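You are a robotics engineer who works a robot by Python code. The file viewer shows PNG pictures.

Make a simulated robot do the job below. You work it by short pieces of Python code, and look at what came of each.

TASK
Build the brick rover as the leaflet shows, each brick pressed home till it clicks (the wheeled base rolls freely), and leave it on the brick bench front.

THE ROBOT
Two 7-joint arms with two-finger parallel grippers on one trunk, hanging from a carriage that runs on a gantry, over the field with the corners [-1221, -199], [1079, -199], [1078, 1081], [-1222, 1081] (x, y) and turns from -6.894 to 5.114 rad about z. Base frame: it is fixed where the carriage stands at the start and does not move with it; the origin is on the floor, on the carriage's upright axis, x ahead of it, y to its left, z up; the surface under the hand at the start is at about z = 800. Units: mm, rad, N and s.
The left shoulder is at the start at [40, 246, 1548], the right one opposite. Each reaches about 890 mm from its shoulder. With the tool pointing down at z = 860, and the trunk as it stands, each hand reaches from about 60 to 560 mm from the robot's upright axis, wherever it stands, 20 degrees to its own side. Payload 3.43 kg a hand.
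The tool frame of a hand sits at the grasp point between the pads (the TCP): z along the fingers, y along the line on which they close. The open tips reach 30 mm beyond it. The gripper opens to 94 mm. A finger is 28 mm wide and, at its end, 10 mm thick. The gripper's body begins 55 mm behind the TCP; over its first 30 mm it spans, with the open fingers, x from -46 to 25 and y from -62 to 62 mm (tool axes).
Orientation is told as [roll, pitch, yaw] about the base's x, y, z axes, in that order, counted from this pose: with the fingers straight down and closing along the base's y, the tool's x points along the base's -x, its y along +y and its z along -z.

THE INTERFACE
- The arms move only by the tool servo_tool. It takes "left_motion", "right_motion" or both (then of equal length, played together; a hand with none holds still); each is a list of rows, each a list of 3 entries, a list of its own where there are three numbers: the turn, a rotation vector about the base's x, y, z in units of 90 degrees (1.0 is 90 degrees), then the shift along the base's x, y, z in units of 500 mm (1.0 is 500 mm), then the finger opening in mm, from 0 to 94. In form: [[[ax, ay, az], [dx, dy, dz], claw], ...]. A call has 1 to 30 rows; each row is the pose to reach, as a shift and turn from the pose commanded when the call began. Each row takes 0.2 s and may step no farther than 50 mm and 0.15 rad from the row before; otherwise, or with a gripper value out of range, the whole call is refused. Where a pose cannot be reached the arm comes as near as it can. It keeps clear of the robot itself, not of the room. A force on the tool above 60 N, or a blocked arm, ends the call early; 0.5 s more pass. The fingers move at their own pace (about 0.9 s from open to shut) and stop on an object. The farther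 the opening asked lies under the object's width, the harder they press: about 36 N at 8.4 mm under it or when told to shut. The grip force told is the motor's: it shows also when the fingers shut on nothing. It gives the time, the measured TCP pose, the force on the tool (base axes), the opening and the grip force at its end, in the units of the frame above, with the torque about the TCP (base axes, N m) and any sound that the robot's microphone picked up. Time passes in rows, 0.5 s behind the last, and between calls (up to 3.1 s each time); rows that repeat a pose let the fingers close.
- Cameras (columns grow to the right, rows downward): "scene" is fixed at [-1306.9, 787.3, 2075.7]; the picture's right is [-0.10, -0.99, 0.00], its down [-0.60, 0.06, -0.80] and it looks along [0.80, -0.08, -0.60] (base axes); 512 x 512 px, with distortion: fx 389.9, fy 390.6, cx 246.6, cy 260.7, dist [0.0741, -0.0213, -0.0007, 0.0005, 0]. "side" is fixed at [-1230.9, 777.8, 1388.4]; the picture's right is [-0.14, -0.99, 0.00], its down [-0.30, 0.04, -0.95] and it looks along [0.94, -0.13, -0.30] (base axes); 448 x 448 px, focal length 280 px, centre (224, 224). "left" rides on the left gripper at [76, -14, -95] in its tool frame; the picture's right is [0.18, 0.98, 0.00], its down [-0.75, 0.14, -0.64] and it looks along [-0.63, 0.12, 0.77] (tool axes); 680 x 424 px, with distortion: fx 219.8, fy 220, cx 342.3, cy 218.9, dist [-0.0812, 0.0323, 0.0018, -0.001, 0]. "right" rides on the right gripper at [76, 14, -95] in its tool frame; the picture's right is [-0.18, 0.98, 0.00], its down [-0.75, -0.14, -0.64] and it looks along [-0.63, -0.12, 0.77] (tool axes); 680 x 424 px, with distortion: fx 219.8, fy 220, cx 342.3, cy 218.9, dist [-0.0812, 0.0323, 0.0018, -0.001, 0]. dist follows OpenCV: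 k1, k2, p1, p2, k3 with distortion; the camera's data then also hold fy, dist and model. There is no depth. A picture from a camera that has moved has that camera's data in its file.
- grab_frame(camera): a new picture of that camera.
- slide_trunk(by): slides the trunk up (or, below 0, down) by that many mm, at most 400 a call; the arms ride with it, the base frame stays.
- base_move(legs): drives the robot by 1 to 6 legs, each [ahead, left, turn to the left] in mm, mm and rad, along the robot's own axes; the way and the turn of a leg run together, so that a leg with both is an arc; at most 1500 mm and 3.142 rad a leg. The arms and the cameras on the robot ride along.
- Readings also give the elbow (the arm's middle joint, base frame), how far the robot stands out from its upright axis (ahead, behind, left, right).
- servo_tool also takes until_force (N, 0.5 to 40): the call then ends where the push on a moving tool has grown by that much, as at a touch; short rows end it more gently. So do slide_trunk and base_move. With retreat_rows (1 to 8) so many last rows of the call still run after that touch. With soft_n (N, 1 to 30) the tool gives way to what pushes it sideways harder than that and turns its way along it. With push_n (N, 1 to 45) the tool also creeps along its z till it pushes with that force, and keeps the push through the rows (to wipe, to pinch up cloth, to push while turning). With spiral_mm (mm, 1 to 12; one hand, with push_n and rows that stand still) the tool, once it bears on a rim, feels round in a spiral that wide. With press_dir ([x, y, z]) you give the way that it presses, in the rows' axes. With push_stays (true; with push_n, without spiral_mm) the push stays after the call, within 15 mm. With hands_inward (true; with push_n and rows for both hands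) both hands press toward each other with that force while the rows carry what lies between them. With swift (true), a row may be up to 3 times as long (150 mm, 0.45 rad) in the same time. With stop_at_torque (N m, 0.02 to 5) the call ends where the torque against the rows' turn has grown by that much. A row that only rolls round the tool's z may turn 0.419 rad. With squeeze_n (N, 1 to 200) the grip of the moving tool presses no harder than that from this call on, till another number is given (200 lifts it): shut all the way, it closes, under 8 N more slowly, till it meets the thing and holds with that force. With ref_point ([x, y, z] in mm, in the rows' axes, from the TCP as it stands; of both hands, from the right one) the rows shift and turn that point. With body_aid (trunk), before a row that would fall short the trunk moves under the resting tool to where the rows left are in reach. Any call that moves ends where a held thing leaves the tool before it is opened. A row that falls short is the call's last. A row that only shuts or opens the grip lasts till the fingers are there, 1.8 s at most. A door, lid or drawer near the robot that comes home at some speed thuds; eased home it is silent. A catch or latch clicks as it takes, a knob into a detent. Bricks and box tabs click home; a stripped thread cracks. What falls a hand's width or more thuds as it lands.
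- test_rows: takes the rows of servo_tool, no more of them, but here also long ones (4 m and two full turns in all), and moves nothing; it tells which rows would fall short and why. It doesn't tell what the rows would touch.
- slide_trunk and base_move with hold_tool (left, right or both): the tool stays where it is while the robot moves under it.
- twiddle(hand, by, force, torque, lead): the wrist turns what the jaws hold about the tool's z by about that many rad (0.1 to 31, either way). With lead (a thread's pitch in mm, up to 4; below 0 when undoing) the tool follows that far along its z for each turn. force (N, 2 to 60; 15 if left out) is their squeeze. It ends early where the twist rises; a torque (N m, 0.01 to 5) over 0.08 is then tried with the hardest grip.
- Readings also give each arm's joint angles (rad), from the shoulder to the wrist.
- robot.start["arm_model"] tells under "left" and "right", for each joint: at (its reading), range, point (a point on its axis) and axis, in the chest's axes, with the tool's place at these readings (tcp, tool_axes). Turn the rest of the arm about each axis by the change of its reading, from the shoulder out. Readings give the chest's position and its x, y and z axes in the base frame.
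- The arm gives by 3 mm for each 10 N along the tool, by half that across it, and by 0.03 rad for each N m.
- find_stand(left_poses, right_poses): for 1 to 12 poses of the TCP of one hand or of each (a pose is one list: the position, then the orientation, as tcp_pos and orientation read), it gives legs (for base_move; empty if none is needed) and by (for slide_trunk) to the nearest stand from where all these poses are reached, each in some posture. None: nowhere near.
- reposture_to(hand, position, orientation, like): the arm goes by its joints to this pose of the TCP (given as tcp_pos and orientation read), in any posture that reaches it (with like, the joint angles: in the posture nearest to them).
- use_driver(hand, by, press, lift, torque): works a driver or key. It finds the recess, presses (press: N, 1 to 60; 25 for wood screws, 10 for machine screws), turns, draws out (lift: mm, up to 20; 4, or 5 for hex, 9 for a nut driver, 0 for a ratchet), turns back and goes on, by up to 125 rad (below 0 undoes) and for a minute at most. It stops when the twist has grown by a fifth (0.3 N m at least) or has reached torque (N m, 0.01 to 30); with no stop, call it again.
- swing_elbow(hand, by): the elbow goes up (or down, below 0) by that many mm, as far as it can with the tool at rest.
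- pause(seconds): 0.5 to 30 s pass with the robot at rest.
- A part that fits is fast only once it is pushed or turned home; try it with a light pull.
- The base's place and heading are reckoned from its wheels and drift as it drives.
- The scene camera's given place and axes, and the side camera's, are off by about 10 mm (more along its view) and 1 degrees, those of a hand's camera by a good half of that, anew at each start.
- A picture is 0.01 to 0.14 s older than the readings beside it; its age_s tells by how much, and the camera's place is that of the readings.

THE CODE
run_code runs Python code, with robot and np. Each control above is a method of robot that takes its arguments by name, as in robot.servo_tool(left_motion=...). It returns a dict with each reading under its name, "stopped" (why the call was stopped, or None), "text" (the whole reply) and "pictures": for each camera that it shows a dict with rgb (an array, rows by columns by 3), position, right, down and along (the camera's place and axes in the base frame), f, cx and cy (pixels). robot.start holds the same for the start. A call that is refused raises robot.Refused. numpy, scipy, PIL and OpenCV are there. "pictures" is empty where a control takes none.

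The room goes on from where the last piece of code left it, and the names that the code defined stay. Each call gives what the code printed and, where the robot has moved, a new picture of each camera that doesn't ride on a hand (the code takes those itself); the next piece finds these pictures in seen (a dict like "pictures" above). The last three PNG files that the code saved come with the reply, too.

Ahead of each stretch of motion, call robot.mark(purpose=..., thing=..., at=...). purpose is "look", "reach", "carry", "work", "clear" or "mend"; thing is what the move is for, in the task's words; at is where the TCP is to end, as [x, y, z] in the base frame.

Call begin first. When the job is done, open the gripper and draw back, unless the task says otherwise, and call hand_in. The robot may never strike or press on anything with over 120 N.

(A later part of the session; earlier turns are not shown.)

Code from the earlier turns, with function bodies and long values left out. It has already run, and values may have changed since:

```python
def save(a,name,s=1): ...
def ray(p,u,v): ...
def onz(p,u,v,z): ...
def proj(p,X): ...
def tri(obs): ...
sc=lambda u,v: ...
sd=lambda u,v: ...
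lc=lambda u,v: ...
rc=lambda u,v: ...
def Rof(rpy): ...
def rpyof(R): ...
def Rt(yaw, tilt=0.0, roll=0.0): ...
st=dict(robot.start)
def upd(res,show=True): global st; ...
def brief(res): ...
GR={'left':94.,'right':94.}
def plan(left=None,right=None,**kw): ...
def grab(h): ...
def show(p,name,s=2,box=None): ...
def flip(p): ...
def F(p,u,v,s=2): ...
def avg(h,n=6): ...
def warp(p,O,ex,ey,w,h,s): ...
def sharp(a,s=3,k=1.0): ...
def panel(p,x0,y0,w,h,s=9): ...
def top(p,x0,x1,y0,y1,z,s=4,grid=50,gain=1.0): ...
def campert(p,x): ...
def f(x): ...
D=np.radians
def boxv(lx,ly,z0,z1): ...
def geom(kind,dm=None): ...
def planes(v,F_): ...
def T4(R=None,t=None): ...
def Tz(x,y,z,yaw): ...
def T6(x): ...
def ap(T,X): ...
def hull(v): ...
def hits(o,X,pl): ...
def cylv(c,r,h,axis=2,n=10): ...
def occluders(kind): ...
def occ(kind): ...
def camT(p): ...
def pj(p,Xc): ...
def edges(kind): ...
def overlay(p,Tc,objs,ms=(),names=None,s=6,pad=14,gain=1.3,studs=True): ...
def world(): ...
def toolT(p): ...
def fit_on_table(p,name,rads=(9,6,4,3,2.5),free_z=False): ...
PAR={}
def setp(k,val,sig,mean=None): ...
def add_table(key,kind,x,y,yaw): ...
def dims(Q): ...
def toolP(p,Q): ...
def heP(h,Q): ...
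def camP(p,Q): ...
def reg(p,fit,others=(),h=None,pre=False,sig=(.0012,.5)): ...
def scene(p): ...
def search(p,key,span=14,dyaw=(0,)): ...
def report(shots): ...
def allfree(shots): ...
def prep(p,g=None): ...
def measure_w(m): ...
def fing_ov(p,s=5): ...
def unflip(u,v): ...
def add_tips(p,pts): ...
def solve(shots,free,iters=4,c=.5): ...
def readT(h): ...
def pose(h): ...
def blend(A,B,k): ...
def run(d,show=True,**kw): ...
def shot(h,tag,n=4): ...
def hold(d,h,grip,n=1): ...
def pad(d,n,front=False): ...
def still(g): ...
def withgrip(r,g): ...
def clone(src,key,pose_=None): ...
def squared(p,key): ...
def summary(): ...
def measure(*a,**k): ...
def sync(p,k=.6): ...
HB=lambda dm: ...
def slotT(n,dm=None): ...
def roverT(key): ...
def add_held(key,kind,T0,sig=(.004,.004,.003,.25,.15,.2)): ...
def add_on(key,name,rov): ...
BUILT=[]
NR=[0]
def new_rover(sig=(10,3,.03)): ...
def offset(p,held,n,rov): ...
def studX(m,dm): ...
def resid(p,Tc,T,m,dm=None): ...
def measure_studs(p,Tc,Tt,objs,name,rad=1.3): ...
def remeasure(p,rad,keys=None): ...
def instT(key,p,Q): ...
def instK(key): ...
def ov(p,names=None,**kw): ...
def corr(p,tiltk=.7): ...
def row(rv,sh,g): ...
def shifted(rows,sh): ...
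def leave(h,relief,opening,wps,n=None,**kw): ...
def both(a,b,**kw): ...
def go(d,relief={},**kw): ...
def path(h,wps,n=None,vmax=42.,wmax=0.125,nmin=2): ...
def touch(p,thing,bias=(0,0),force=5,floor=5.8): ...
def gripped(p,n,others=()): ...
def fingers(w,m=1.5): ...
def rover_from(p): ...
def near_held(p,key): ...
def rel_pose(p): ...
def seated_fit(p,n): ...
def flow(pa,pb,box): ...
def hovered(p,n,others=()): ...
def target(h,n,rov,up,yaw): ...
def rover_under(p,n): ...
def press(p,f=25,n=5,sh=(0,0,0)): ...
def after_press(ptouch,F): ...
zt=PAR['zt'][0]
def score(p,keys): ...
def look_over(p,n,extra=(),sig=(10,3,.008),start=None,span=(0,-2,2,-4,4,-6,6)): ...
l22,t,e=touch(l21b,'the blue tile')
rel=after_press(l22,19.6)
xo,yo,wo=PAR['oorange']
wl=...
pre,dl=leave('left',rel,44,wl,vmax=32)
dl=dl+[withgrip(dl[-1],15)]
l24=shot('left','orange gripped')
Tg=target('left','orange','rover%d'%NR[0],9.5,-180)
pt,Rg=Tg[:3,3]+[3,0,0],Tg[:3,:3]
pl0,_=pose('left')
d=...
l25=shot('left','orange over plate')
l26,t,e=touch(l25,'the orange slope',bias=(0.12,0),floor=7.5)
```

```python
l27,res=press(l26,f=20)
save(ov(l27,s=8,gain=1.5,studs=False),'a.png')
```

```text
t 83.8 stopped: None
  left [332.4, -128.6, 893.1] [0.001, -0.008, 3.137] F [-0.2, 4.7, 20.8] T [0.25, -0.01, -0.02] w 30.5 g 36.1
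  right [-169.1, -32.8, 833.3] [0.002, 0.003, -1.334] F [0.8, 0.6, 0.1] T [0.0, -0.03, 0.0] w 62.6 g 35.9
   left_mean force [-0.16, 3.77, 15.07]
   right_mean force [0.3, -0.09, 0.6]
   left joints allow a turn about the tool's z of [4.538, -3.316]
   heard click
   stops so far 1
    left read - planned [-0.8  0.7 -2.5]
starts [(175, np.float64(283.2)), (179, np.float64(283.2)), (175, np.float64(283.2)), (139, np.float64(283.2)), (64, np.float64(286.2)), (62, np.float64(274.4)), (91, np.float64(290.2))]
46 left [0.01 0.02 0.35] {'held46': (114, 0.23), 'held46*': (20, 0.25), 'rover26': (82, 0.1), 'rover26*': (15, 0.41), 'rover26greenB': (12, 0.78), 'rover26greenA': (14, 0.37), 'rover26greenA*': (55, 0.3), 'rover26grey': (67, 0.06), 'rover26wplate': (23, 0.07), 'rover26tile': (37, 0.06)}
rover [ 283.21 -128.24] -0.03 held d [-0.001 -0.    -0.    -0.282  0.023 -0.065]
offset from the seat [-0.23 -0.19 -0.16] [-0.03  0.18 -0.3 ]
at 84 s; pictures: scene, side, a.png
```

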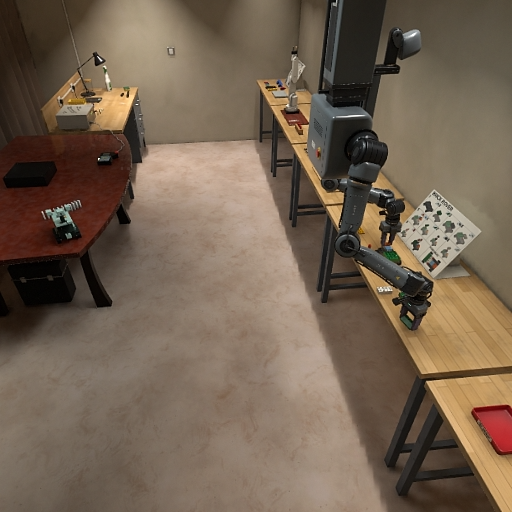

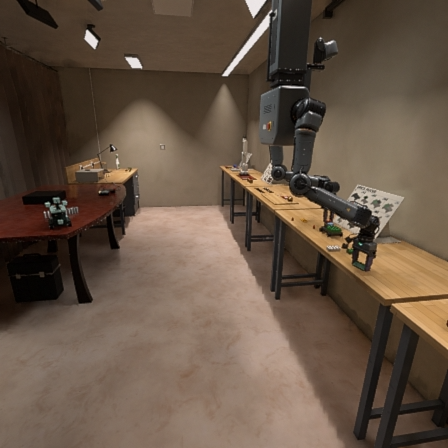

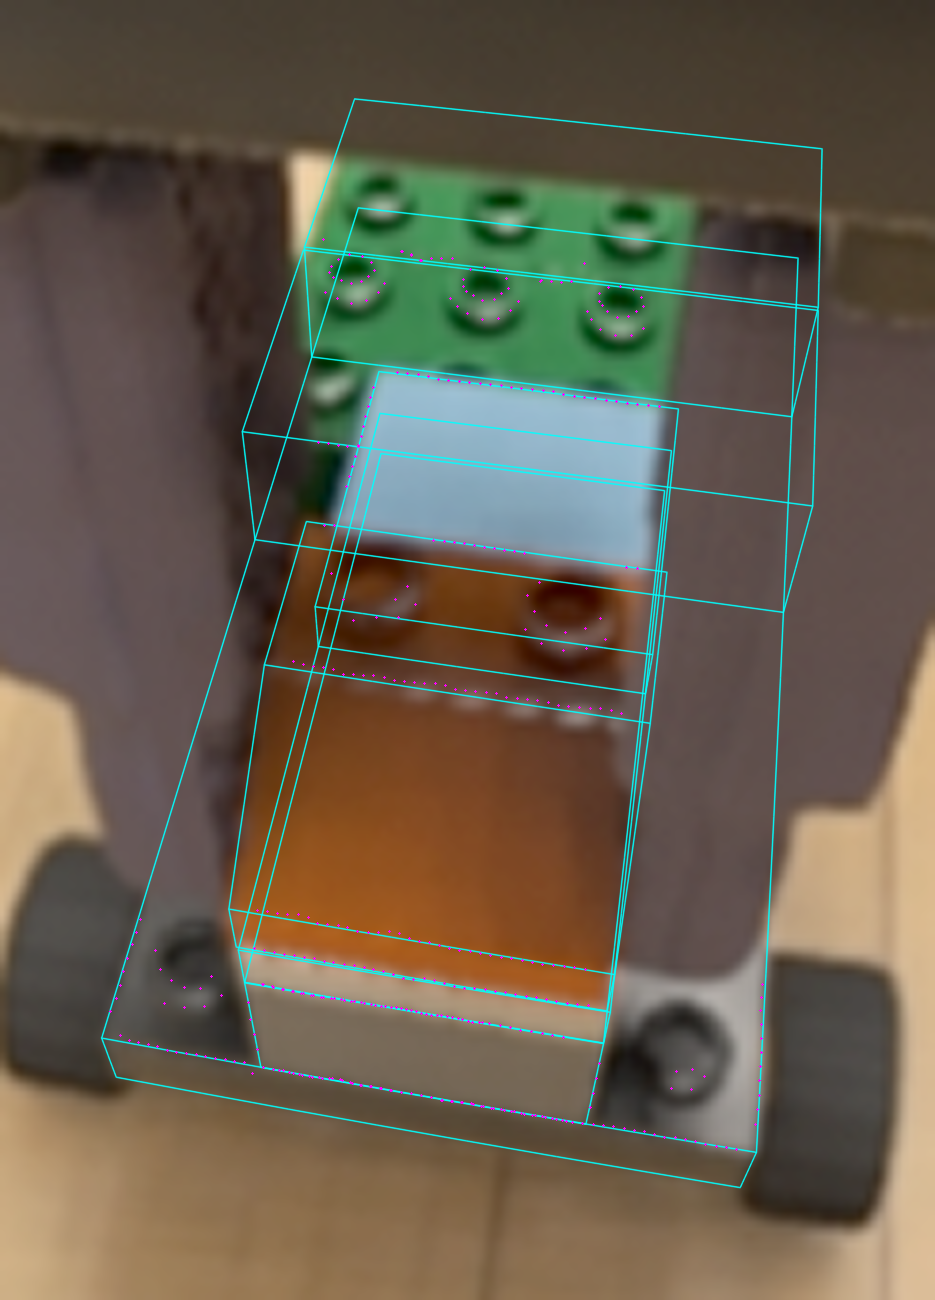

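```python
BUILT.append('orange')
rel=after_press(l26,19.8)
Tg=target('right','gslope','rover%d'%NR[0],9.5,0);pt,Rg=Tg[:3,3],Tg[:3,:3];print(pt,np.degrees(rpyof(Rg)))
pl0,_=pose('left');pr0,_=pose('right');x2,y2,_=PAR['ored2']
wl=[(pl0+[0,0,22],None,44),(pl0+[34,14,24],None,44),([x2-22,y2-10,890],Rt(D(-180)),32),([x2,y2,872],None,32)]
wr=[(pr0+[2,-1,30],None,None),(pr0+[40,-10,66],None,None),(pt+[-34,6,14],Rg,None),(pt+[-5,0,6],None,None),(pt,None,None)]
n=len(path('right',wr));pre,dl=leave('left',rel,44,wl);dl=dl+[dl[-1]]*(n-len(dl))
d={'left_motion':pre+dl,'right_motion':[still(GR['right'])]*2+path('right',wr,n=n)}
print(n,robot.test_rows(**d)['text'])
robot.mark(purpose='carry',thing='the green slope',at=pt.round(1).tolist())
res=go(d,{'left':rel})
l28=shot('left','hover red2');r17=shot('right','gslope over rover')
t,e=look_over(r17,'gslope');print(st['right_joint angles'])
reg(l28,['red2']);search(l28,'red2',span=5);hovered(l28,'red2')
save(flip(r17),'r.png',2);save(ov(r17,s=8,gain=1.5,studs=False),'a.png');save(ov(l28,s=12),'b.png')
```

```text
[ 236.14296492 -129.19172995  892.3523004 ] [0.08944528 0.14981151 0.10291947]
16 every row is in reach
t 88.3 stopped: None
  left [587.0, -3.8, 871.7] [-0.002, 0.002, -3.137] F [0.4, 0.4, 0.3] T [0.02, 0.03, -0.02] w 32.5 g 0.1
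  right [235.7, -130.0, 891.6] [0.001, 0.011, 0.0] F [-0.7, -0.1, 0.1] T [0.02, 0.0, 0.02] w 62.6 g 35.7
   left joints allow a turn about the tool's z of [3.316, -2.793]
   right joints allow a turn about the tool's z of [4.363, -4.538]
   stops so far 1
    left read - planned [-0.1 -1.1 -0.3]
    right read - planned [-0.4 -0.8 -0.8]
starts [(140, np.float64(285.0)), (129, np.float64(285.0)), (141, np.float64(285.0)), (85, np.float64(279.6)), (154, np.float64(285.0)), (94, np.float64(278.5)), (90, np.float64(291.3))]
47 right [-0.    0.02  0.52] {'held47': (246, 0.29), 'held47*': (62, 0.16), 'rover27': (116, 0.24), 'rover27*': (36, 0.21), 'rover27greenB': (71, 0.31), 'rover27greenA': (32, 0.26), 'rover27greenA*': (16, 0.21), 'rover27grey': (12, 0.75), 'rover27wplate': (35, 1.08), 'rover27tile': (69, 0.23)}
rover [ 284.96 -129.67] 0.29 held d [ 0.     0.001  0.    -0.068  0.009  0.055]
offset from the seat [ 1.21 -0.37  8.44] [ 0.1  -0.31 -0.31]
[0.129, 0.115, -0.553, 1.421, -1.033, -1.386, -0.003]
49 left [ 0.   -0.   -0.48] {'red2': (71, 0.3), 'red2*': (8, 0.31)}
red2 [587.77  -2.79] 5.48 tool [587.34  -2.98 871.82]
at 88 s; pictures: scene, side, r.png, a.png, b.png
```

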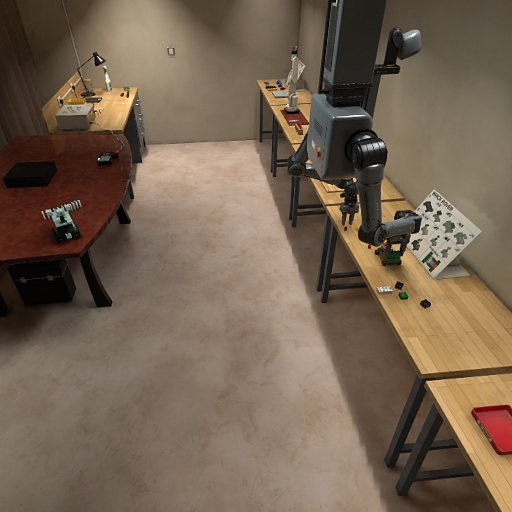

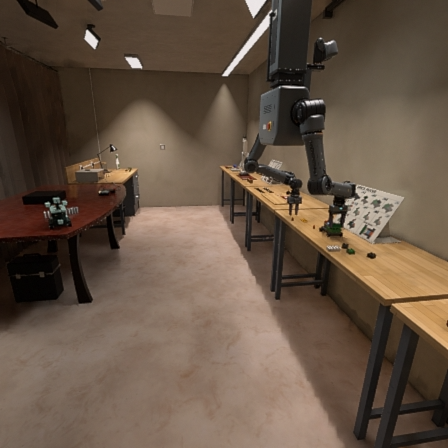

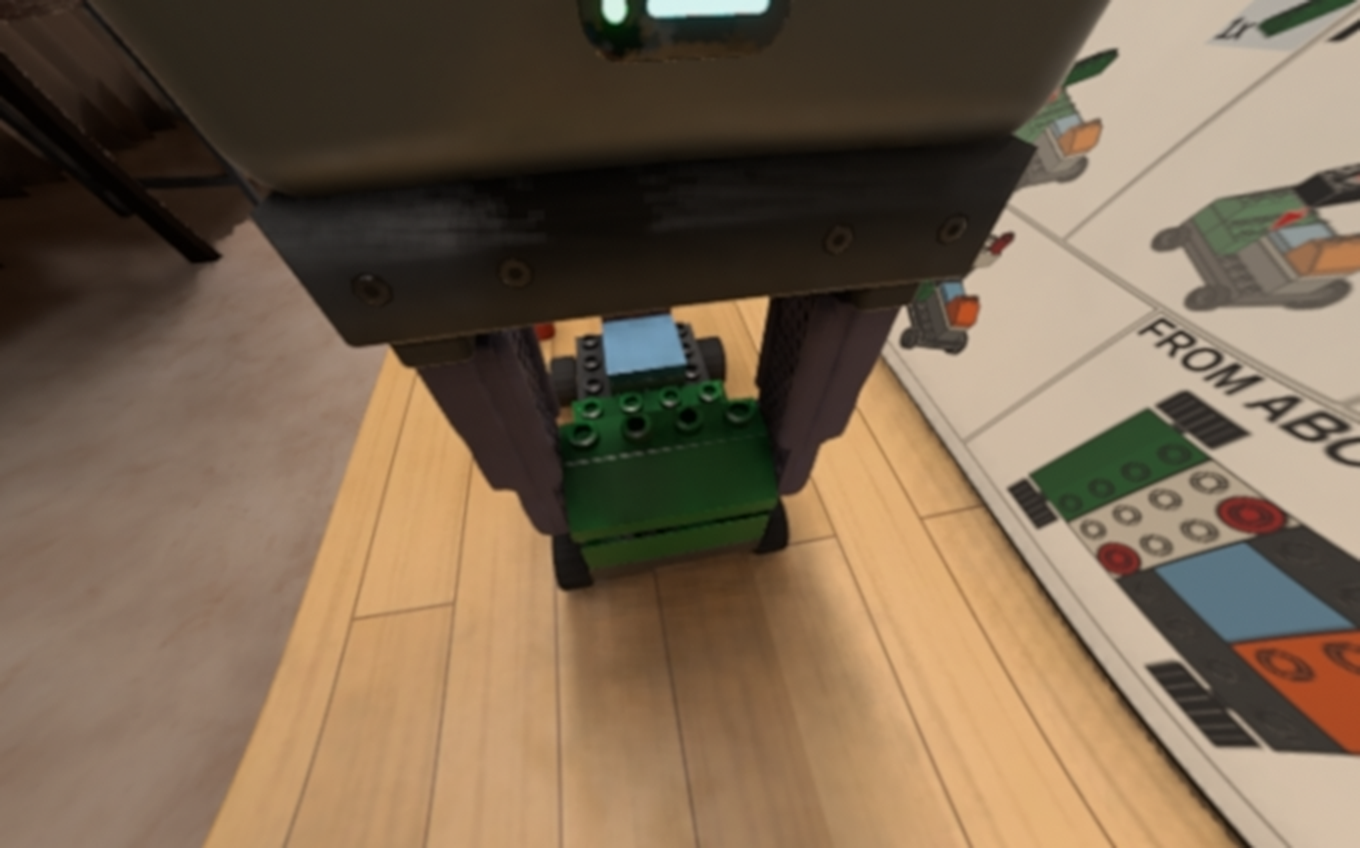

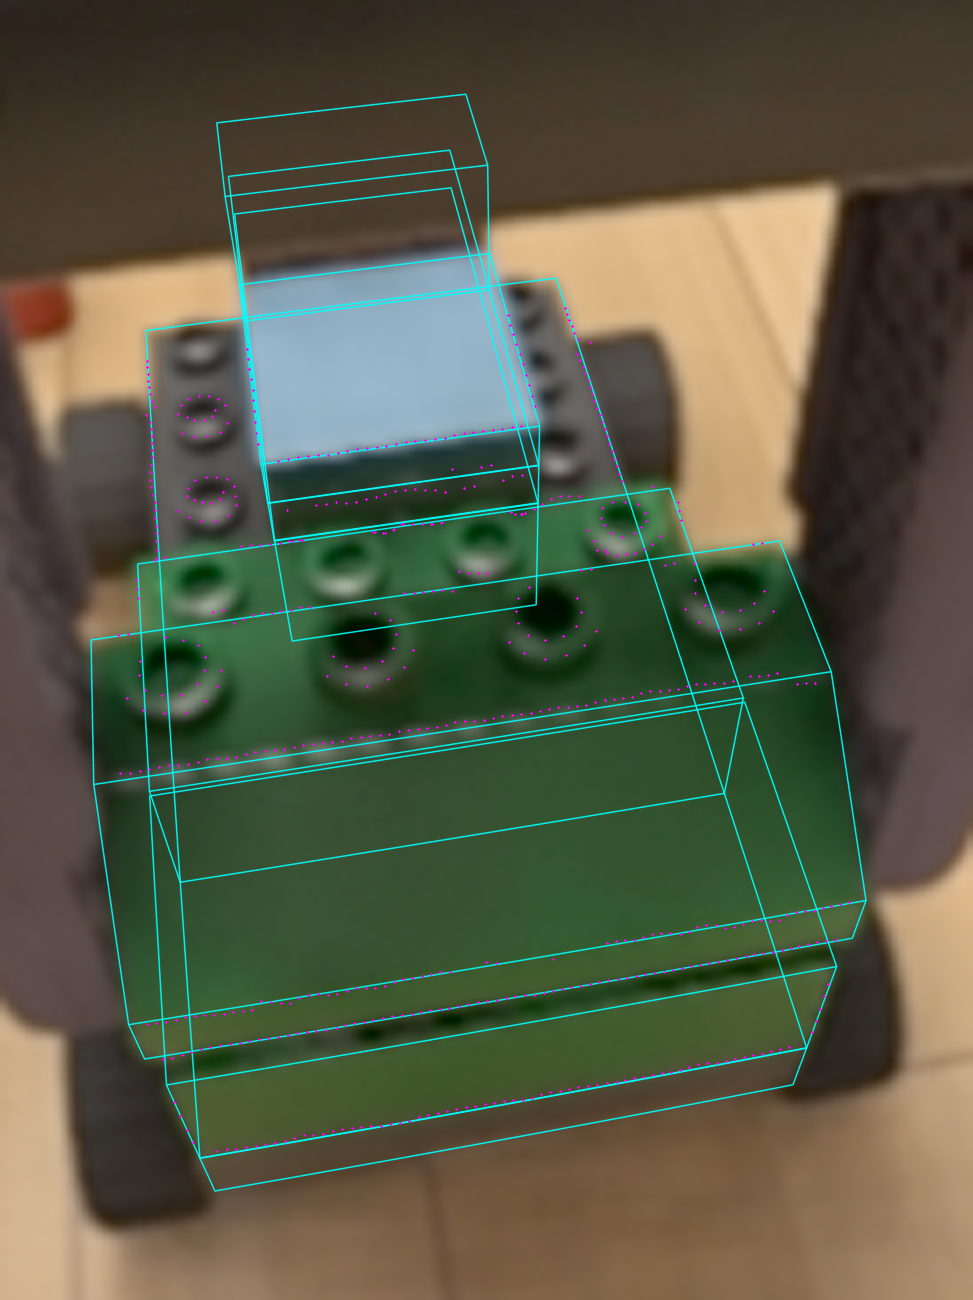

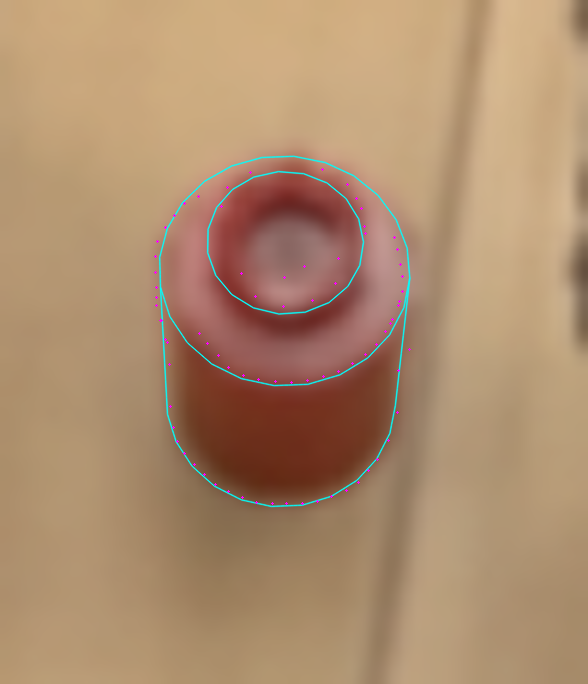

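```python
r18,t,e=touch(r17,'the green slope')
save(ov(r18,s=8,gain=1.5,studs=False),'a.png')
```

```text
t 90.0 stopped: stopped in row 6 (right hand): the force on the tool changed by as much as was asked; the commanded pose now lies on the row's line, as far along as the tool got
  left [587.0, -3.7, 871.7] [-0.002, 0.002, -3.137] F [-0.5, -0.7, 1.3] T [0.01, 0.0, 0.0] w 32.5 g 0.0
  right [237.4, -129.6, 885.9] [-0.001, -0.002, 0.01] F [0.6, -0.1, 0.9] T [0.03, 0.04, -0.06] w 62.6 g 35.7
   right joints allow a turn about the tool's z of [4.189, -4.538]
   stops so far 1
   stopped in row 6 (right hand) the force on the tool changed by as much as was asked; the commanded pose now lies on the row's line, as far along as the tool got
    right read - planned [0.6 0.4 4.7]
starts [(187, np.float64(285.2)), (187, np.float64(285.2)), (187, np.float64(285.2)), (81, np.float64(279.9)), (59, np.float64(290.7)), (95, np.float64(278.5)), (91, np.float64(292.2))]
50 right [ 0.   -0.01  0.23] {'held50': (243, 0.31), 'held50*': (65, 0.18), 'rover28': (115, 0.17), 'rover28*': (34, 0.31), 'rover28greenB': (76, 0.19), 'rover28greenA': (37, 0.3), 'rover28greenA*': (75, 0.22), 'rover28grey': (12, 0.57), 'rover28wplate': (33, 0.89), 'rover28tile': (64, 0.19)}
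rover [ 285.16 -129.18] 0.28 held d [-0.001  0.002 -0.    -0.145 -0.005  0.006]
offset from the seat [-0.52 -0.08  2.82] [0.11 0.35 0.17]
at 90 s; pictures: scene, side, a.png
```

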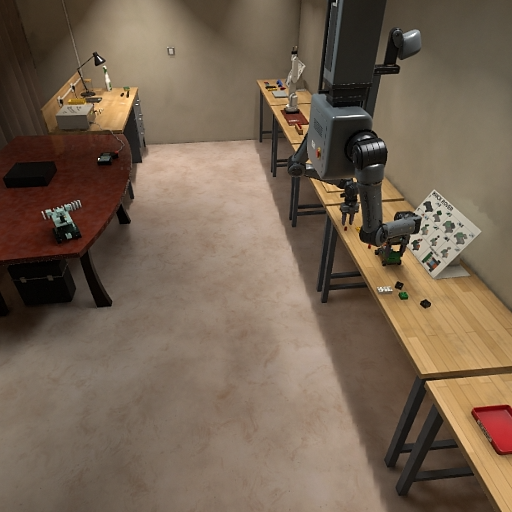

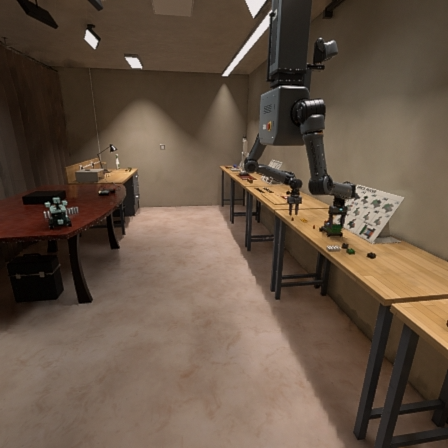

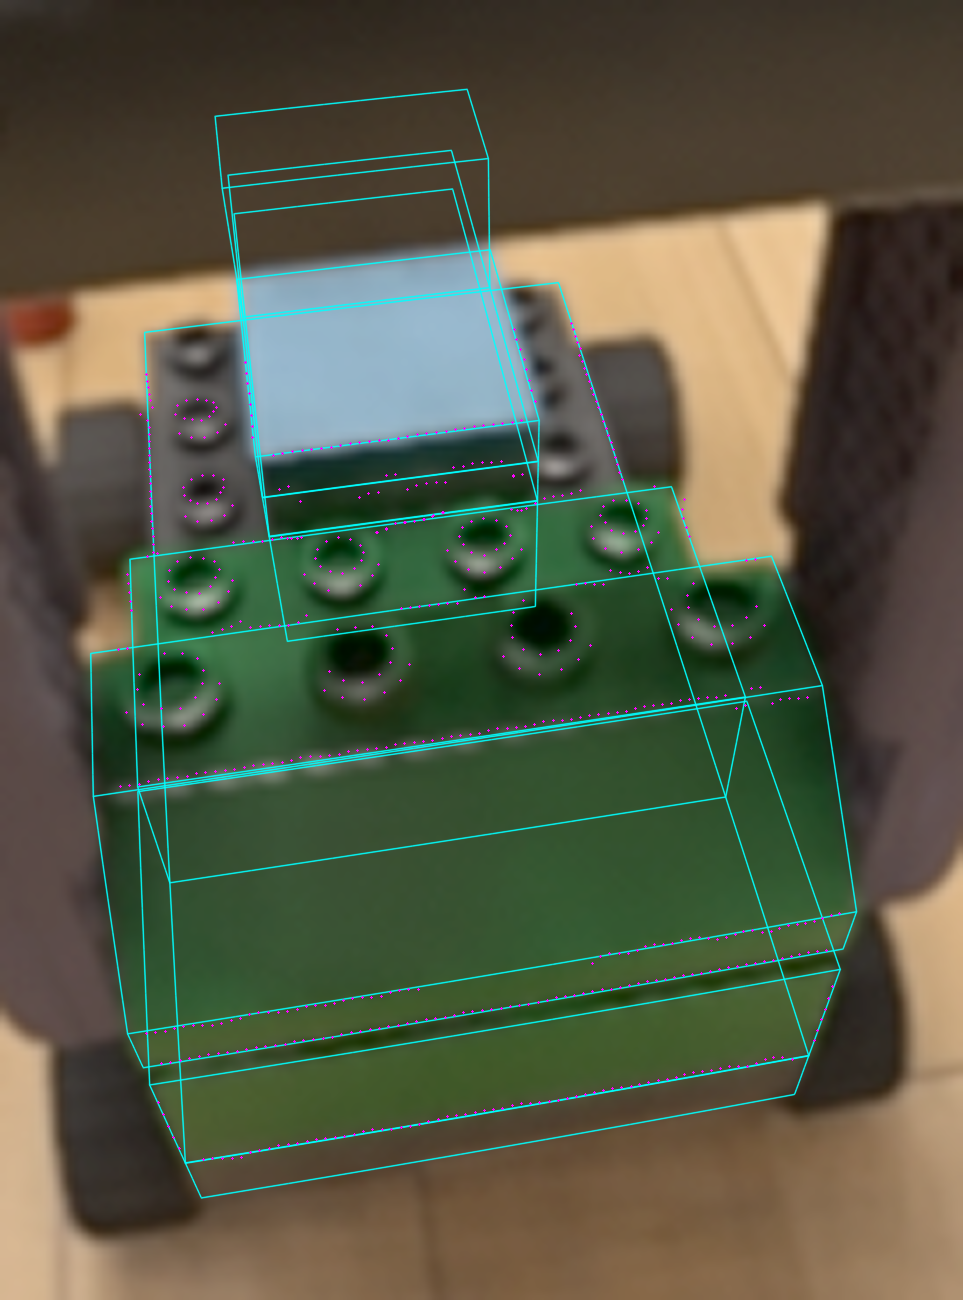

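```python
r19,res=press(r18,f=25)
save(ov(r19,s=8,gain=1.5,studs=False),'a.png')
```

```text
t 91.5 stopped: None
  left [586.8, -3.5, 871.4] [-0.002, 0.002, -3.137] F [0.0, -0.4, 0.2] T [-0.05, 0.03, -0.01] w 32.5 g 0.0
  right [237.9, -128.9, 883.7] [0.001, -0.002, 0.01] F [0.0, 8.9, 25.4] T [0.19, 0.09, -0.01] w 62.6 g 35.4
   left_mean force [-0.13, 0.05, -0.16]
   right_mean force [-0.09, 5.57, 18.67]
   right joints allow a turn about the tool's z of [3.84, -4.538]
   heard click
   stops so far 1
    right read - planned [ 0.5  0.7 -2.2]
starts [(183, np.float64(287.2)), (183, np.float64(287.2)), (183, np.float64(287.2)), (81, np.float64(282.2)), (58, np.float64(292.5)), (106, np.float64(280.2)), (92, np.float64(294.4))]
51 right [ 0.01 -0.01  1.03] {'held51': (167, 0.65), 'held51*': (67, 0.13), 'rover29': (111, 0.08), 'rover29*': (34, 0.39), 'rover29greenB': (74, 0.13), 'rover29greenA': (38, 0.18), 'rover29greenA*': (75, 0.21), 'rover29grey': (12, 0.61), 'rover29wplate': (31, 0.85), 'rover29tile': (57, 0.17)}
rover [ 287.21 -128.86] 0.38 held d [-0.     0.    -0.    -0.028 -0.012  0.051]
offset from the seat [-0.26 -0.04 -0.52] [0.04 0.27 0.14]
at 92 s; pictures: scene, side, a.png
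```

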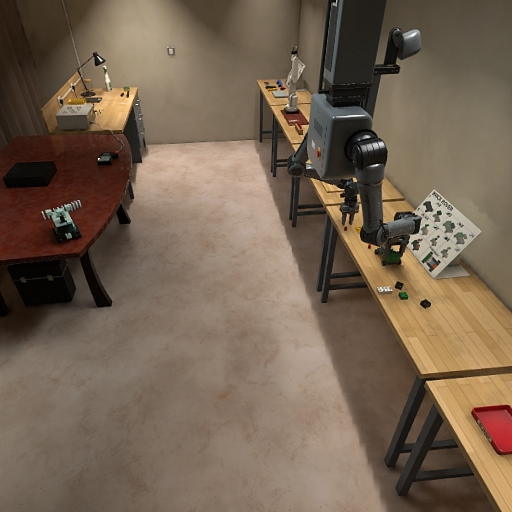

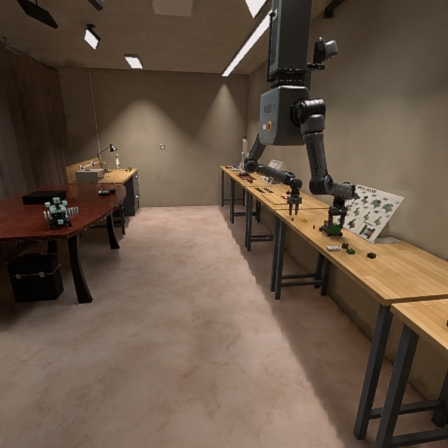

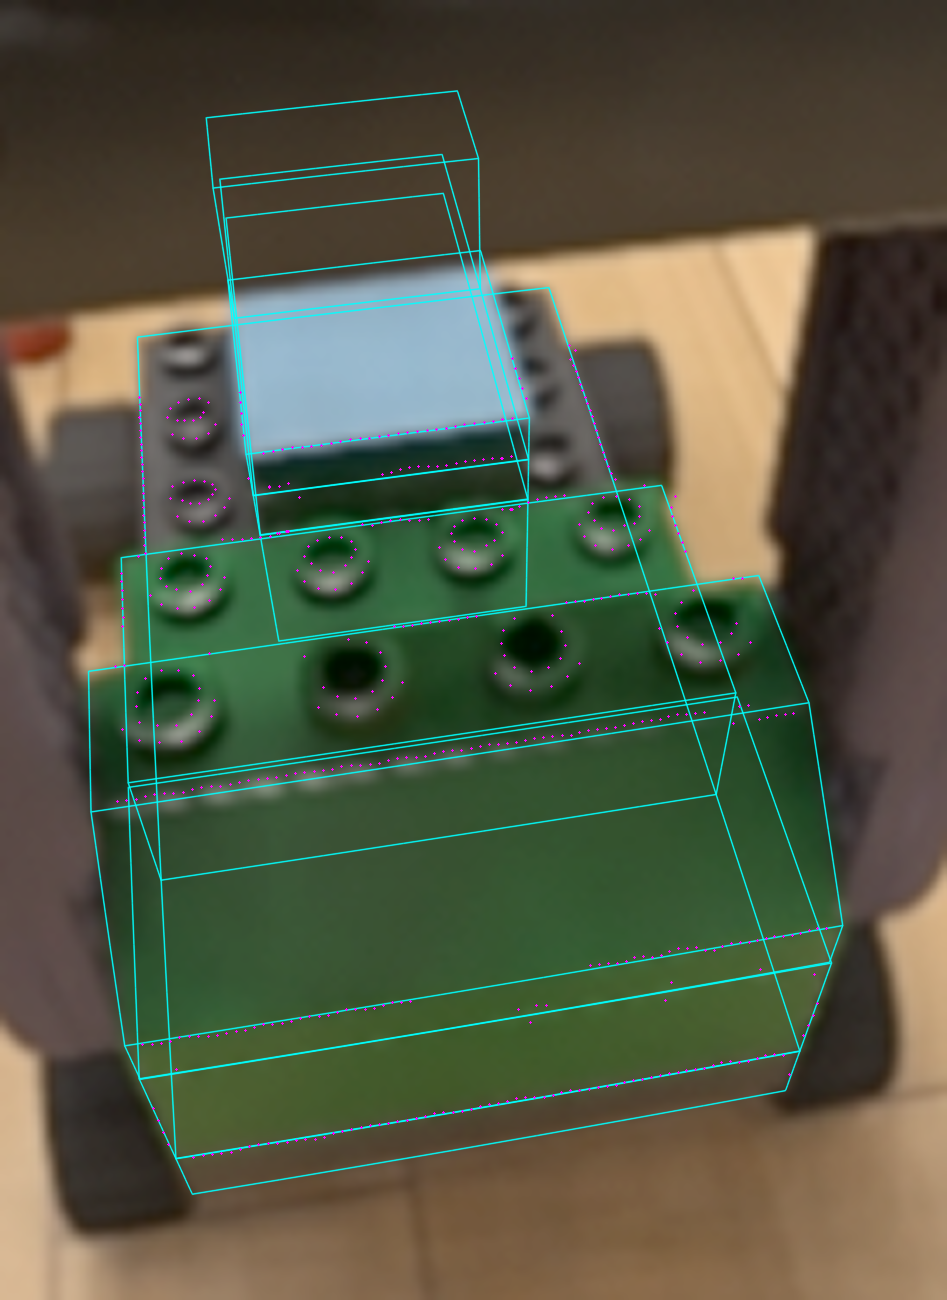

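```python
BUILT.append('gslope')
rel=after_press(r18,24.6)
pr0,_=pose('right');xb,yb,wb=PAR['oblack1'];x2,y2,_=PAR['ored2']
wr=[(pr0+[0,0,28],None,76),(pr0+[-30,5,32],None,72),([xb+16,yb-3,884],Rt(wb),48),([xb,yb,866],None,48)]
pre,dr=leave('right',rel,76,wr,vmax=34);dr=pre+dr
dl=path('left',[([x2,y2,858],Rt(D(-180)),30),([x2,y2,zt+38.5],None,30)],n=len(dr)-3)
dl=[still(GR['left'])]*2+dl+[dl[-1],withgrip(dl[-1],0)];dr=dr+[dr[-1]]
d={'left_motion':dl,'right_motion':dr}
print(len(dl),len(dr),robot.test_rows(**d)['text'])
robot.mark(purpose='reach',thing='the first black 2x2 brick and a red round brick',at=[round(xb,1),round(yb,1),866])
res=go(d,{'right':rel})
l29=shot('left','red2 gripped');r20=shot('right','hover black1')
gripped(l29,'red2');hovered(r20,'black1',['green22'])
save(flip(r20),'r.png',2);save(ov(r20,['black1'],s=8,gain=2),'a.png');save(ov(l29,s=14),'b.png')
```

```text
14 14 every row is in reach
t 95.8 stopped: None
  left [586.4, -3.8, 837.3] [-0.003, 0.002, -3.137] F [0.0, -0.5, 0.6] T [0.0, -0.02, 0.01] w 14.2 g 35.6
  right [64.5, -95.4, 867.3] [0.006, 0.0, -0.708] F [0.3, -0.3, -0.2] T [-0.01, 0.0, -0.01] w 47.9 g 0.0
   left joints allow a turn about the tool's z of [3.316, -2.443]
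   right joints allow a turn about the tool's z of [3.665, -4.712]
   stops so far 1
    left read - planned [-1.4 -1.   0.8]
    right read - planned [-0.1 -0.3  1.3]
52 left [ 0.   -0.   -0.23] {'red2_g': (28, 0.39), 'red2_g*': (7, 0.28)}
red2 in the tool [ 4.100e-01 -1.000e-02  3.897e+01] moved by [-0.645 -0.562  0.061] [-0.1 -0. ]
53 right [ 0.  -0.   0.7] {'black1': (137, 0.15), 'black1*': (59, 0.18), 'green22': (171, 0.07), 'green22*': (73, 0.18)}
black1 [ 64.85 -95.42] -40.81 tool [ 63.92 -96.24 866.84]
at 96 s; pictures: scene, side, r.png, a.png, b.png
```

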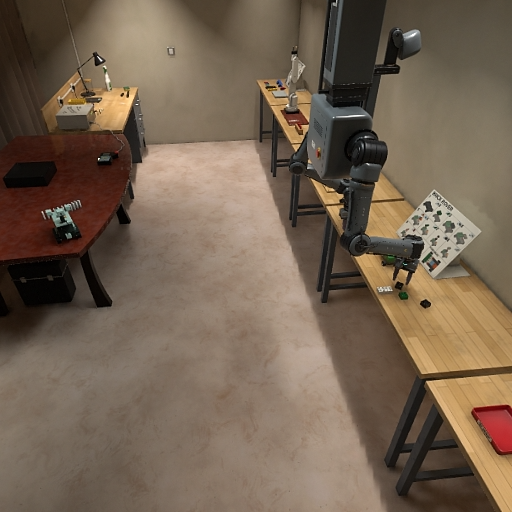

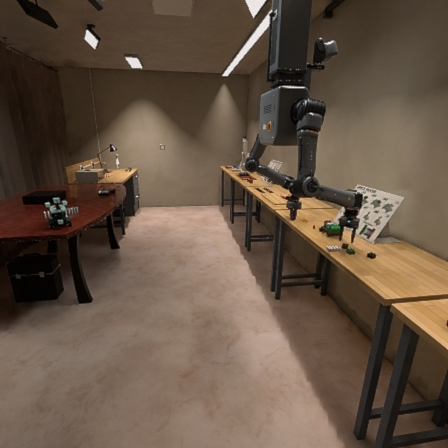

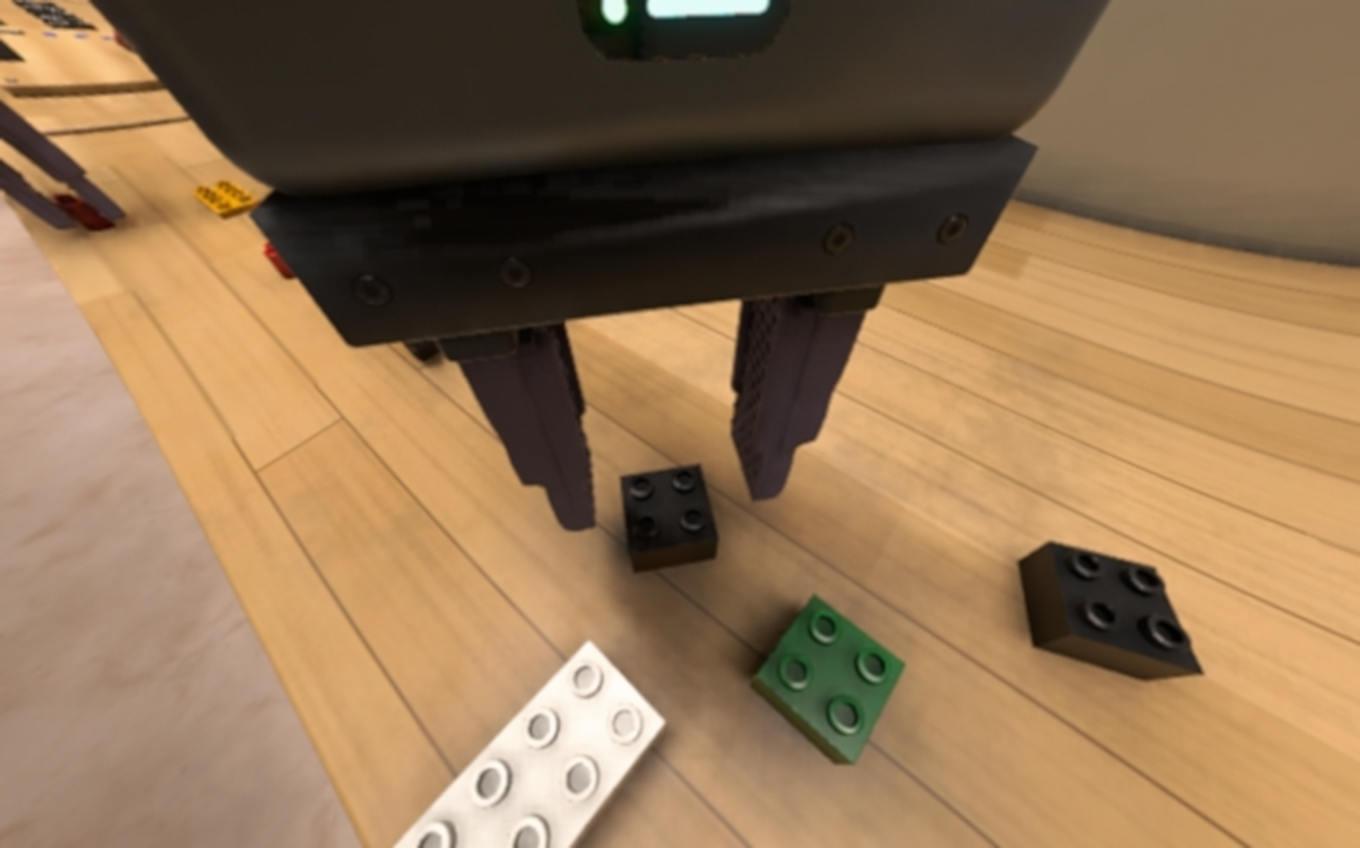

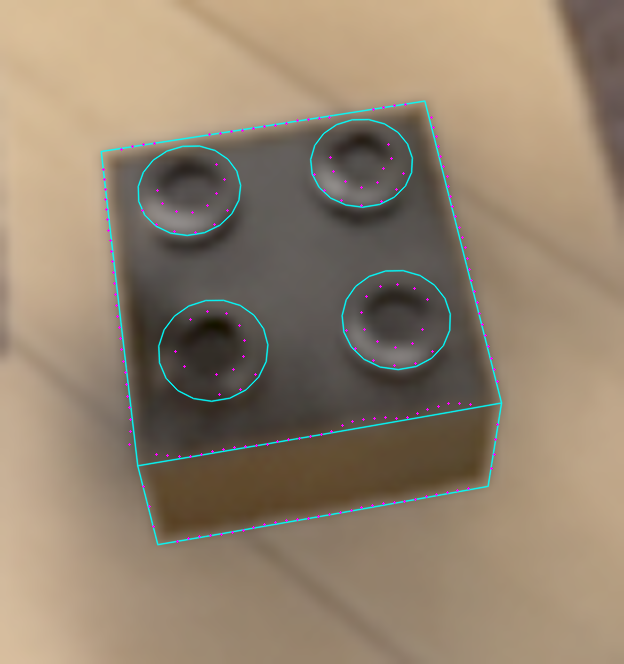

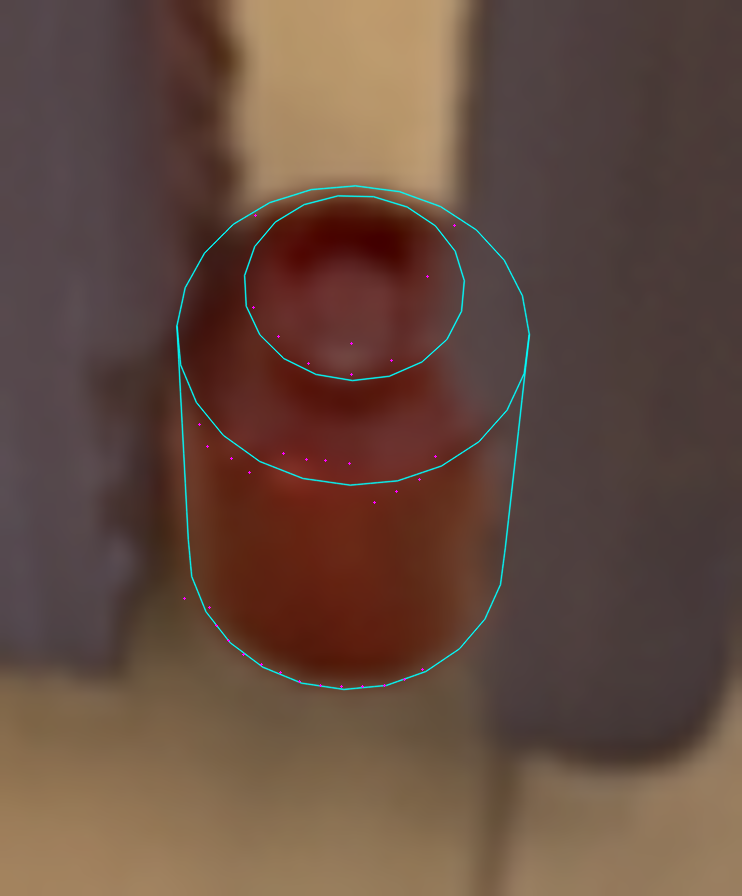

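```python
r20b=dict(r20);reg(r20b,['wbrick','black2','green22','black1']);search(r20b,'wbrick',span=10,dyaw=(-6,-3,0,3,6))
for rad in(5,3,2.5):remeasure(r20b,rad);solve([r20b],['s%d'%r20b['id'],'owbrick'],2)
report([r20b]);print(PAR['owbrick'][:2],np.degrees(PAR['owbrick'][2]))
save(ov(r20b,['wbrick'],s=6),'c.png')
xb,yb,wb=PAR['oblack1'];fw=np.array([np.cos(wb),np.sin(wb),0])*0.3
d=hold(plan(right=[(np.array([xb,yb,855])+fw,Rt(wb),44),(np.array([xb,yb,zt+39])+fw,None,44)],n=5),'right',15)
robot.mark(purpose='reach',thing='the first black 2x2 brick',at=[round(xb,1),round(yb,1),round(zt+39,1)])
res=run(d)
r21=shot('right','black1 gripped');gripped(r21,'black1',['green22'])
save(ov(r21,['black1_g'],s=9,gain=2),'a.png')
```

```text
54 right [-0.13 -0.24  0.64] {'wbrick': (142, 0.06), 'wbrick*': (95, 0.17), 'black2': (227, 0.19), 'black2*': (61, 0.23), 'green22': (171, 0.29), 'green22*': (72, 0.26), 'black1': (137, 0.2), 'black1*': (59, 0.15)}
[ 40.48399637 -13.48584018] -3.1213520641712025
t 97.8 stopped: None
  left [586.4, -3.7, 837.2] [-0.005, 0.002, -3.137] F [0.5, -0.5, -0.3] T [0.02, 0.01, 0.03] w 14.2 g 36.0
  right [65.8, -94.1, 837.7] [0.0, 0.004, -0.716] F [-0.1, 0.2, -0.6] T [0.01, -0.03, -0.05] w 30.3 g 36.0
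   right joints allow a turn about the tool's z of [3.142, -4.712]
   stops so far 1
    right read - planned [0.7 1.5 0.7]
55 right [-0.03 -0.85  0.41] {'black1_g': (100, 0.15), 'black1_g*': (56, 0.28), 'green22': (206, 0.07), 'green22*': (75, 0.2)}
black1 in the tool [-0.95  0.07 38.71] moved by [ 1.173  0.447 -0.002] [ 0.3 -0.4]
at 98 s; pictures: scene, side, c.png, a.png
```

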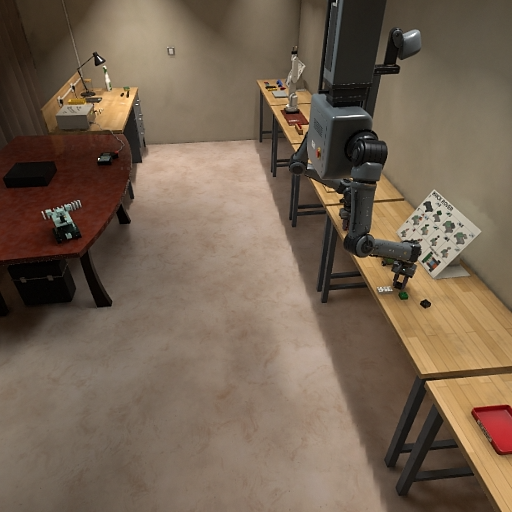

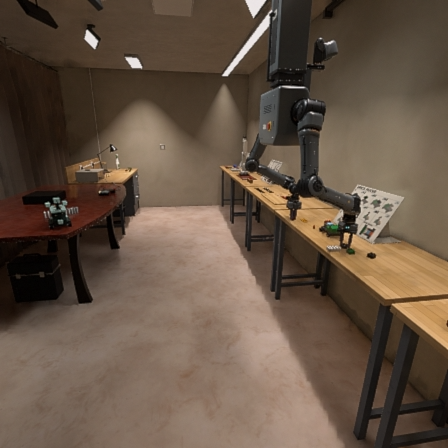

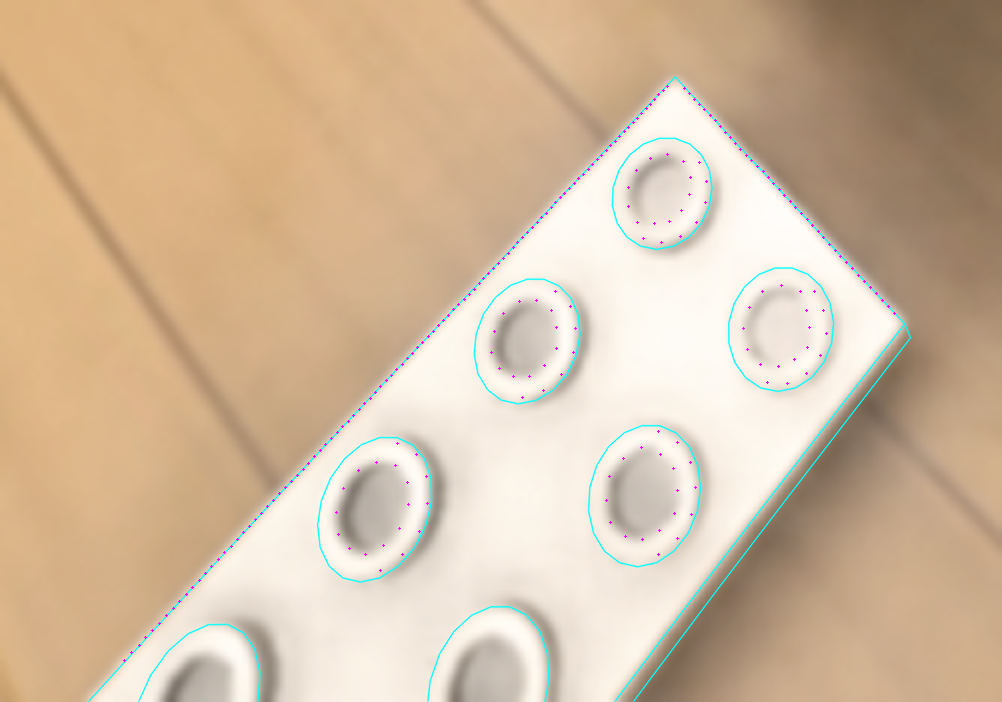

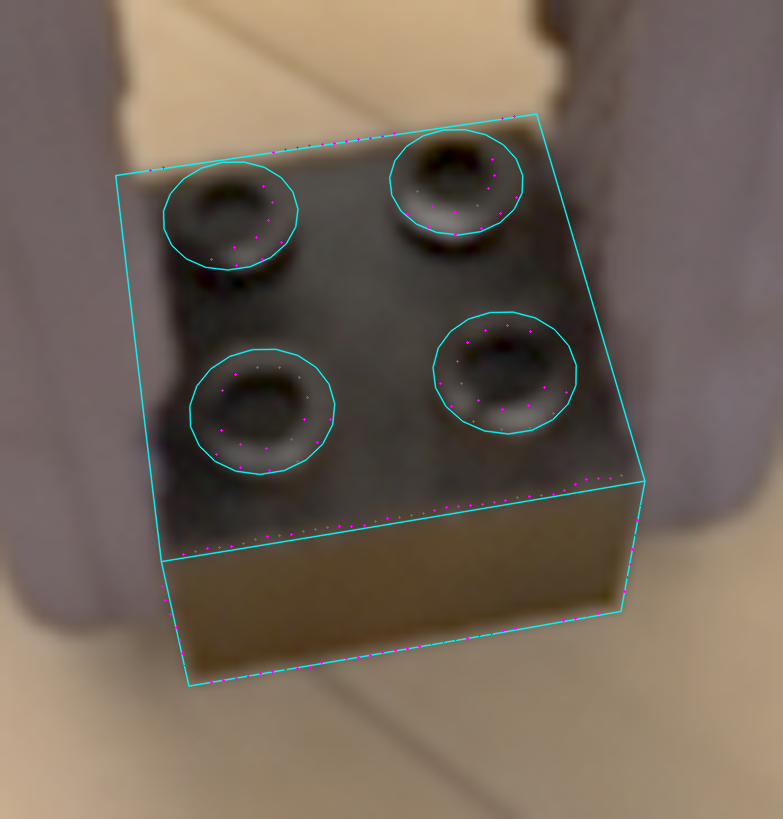

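```python
Tg=target('right','black1','rover%d'%NR[0],16.8,0);pt,Rg=Tg[:3,3]+[5.5,0,0],Tg[:3,:3];print(pt,np.degrees(rpyof(Rg)))
pr0,_=pose('right')
dr=path('right',[(pr0+[2,0,32],None,None),(pr0+[40,-8,80],None,None),(pt+[-50,4,22],Rg,None),(pt+[-3,0,20],None,None)],vmax=38)
base_=dr[-1];dr=dr[:-1]+shifted([base_],[1.5,0,-1.5])+shifted([base_],[3,0,-9])+shifted([base_],[3,0,-16])+shifted([base_],[3,0,-20])
d={'right_motion':dr}
print(len(dr),robot.test_rows(**d)['text'])
for b in dr:print((pr0+500*np.array(b[1])).round(1))
robot.mark(purpose='carry',thing='the first black 2x2 brick',at=pt.round(1).tolist())
res=run(d)
r22=shot('right','black1 over rover');t,e=look_over(r22,'black1');print(st['right_joint angles'])
save(ov(r22,s=8,gain=1.8,studs=False),'a.png')
```

```text
[ 273.8750313  -129.32679732  904.50880466] [-0.0067015   0.24222567  0.18660264]
15 every row is in reach
[ 66.4 -94.8 853.7]
[ 76.4 -96.7 880.3]
[  99.4 -101.6  909.4]
[ 120.5 -105.7  918.1]
[ 140.8 -109.5  919.8]
[ 161.1 -113.4  921.4]
[ 181.4 -117.3  923.1]
[ 201.7 -121.1  924.7]
[ 222.1 -125.   926.4]
[ 248.5 -127.4  925.5]
[ 265.3 -128.9  924.7]
[ 272.4 -129.3  923. ]
[ 273.9 -129.3  915.5]
[ 273.9 -129.3  908.5]
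[ 273.9 -129.3  904.5]
t 101.1 stopped: None
  left [586.3, -3.8, 837.2] [-0.003, 0.002, -3.137] F [0.0, -0.2, -0.3] T [0.0, 0.01, -0.02] w 14.2 g 36.1
  right [274.8, -127.5, 904.6] [-0.001, 0.006, -0.002] F [-0.8, 0.4, 0.3] T [0.03, -0.02, 0.0] w 30.3 g 36.1
   right joints allow a turn about the tool's z of [4.363, -4.538]
   stops so far 1
    right read - planned [0.9 1.8 0.1]
starts [(209, np.float64(285.9)), (155, np.float64(285.2)), (210, np.float64(286.0)), (93, np.float64(282.0)), (127, np.float64(290.0)), (71, np.float64(277.5)), (134, np.float64(290.1))]
56 right [0.   0.01 0.32] {'held56': (58, 0.19), 'held56*': (29, 0.11), 'rover30': (69, 0.67), 'rover30greenB': (132, 1.88), 'rover30greenA': (20, 0.26), 'rover30tile': (27, 0.15), 'rover30orange': (46, 0.19), 'rover30orange*': (35, 0.24), 'rover30gslope': (213, 0.34), 'rover30gslope*': (69, 0.18)}
rover [ 285.92 -129.51] 0.22 held d [-0.001 -0.001 -0.     0.025  0.085  0.01 ]
offset from the seat [ 4.96  1.21 16.28] [-0.2  -0.02 -0.22]
[0.148, 0.045, -0.583, 1.401, -1.037, -1.438, 0.037]
at 101 s; pictures: scene, side, a.png
```

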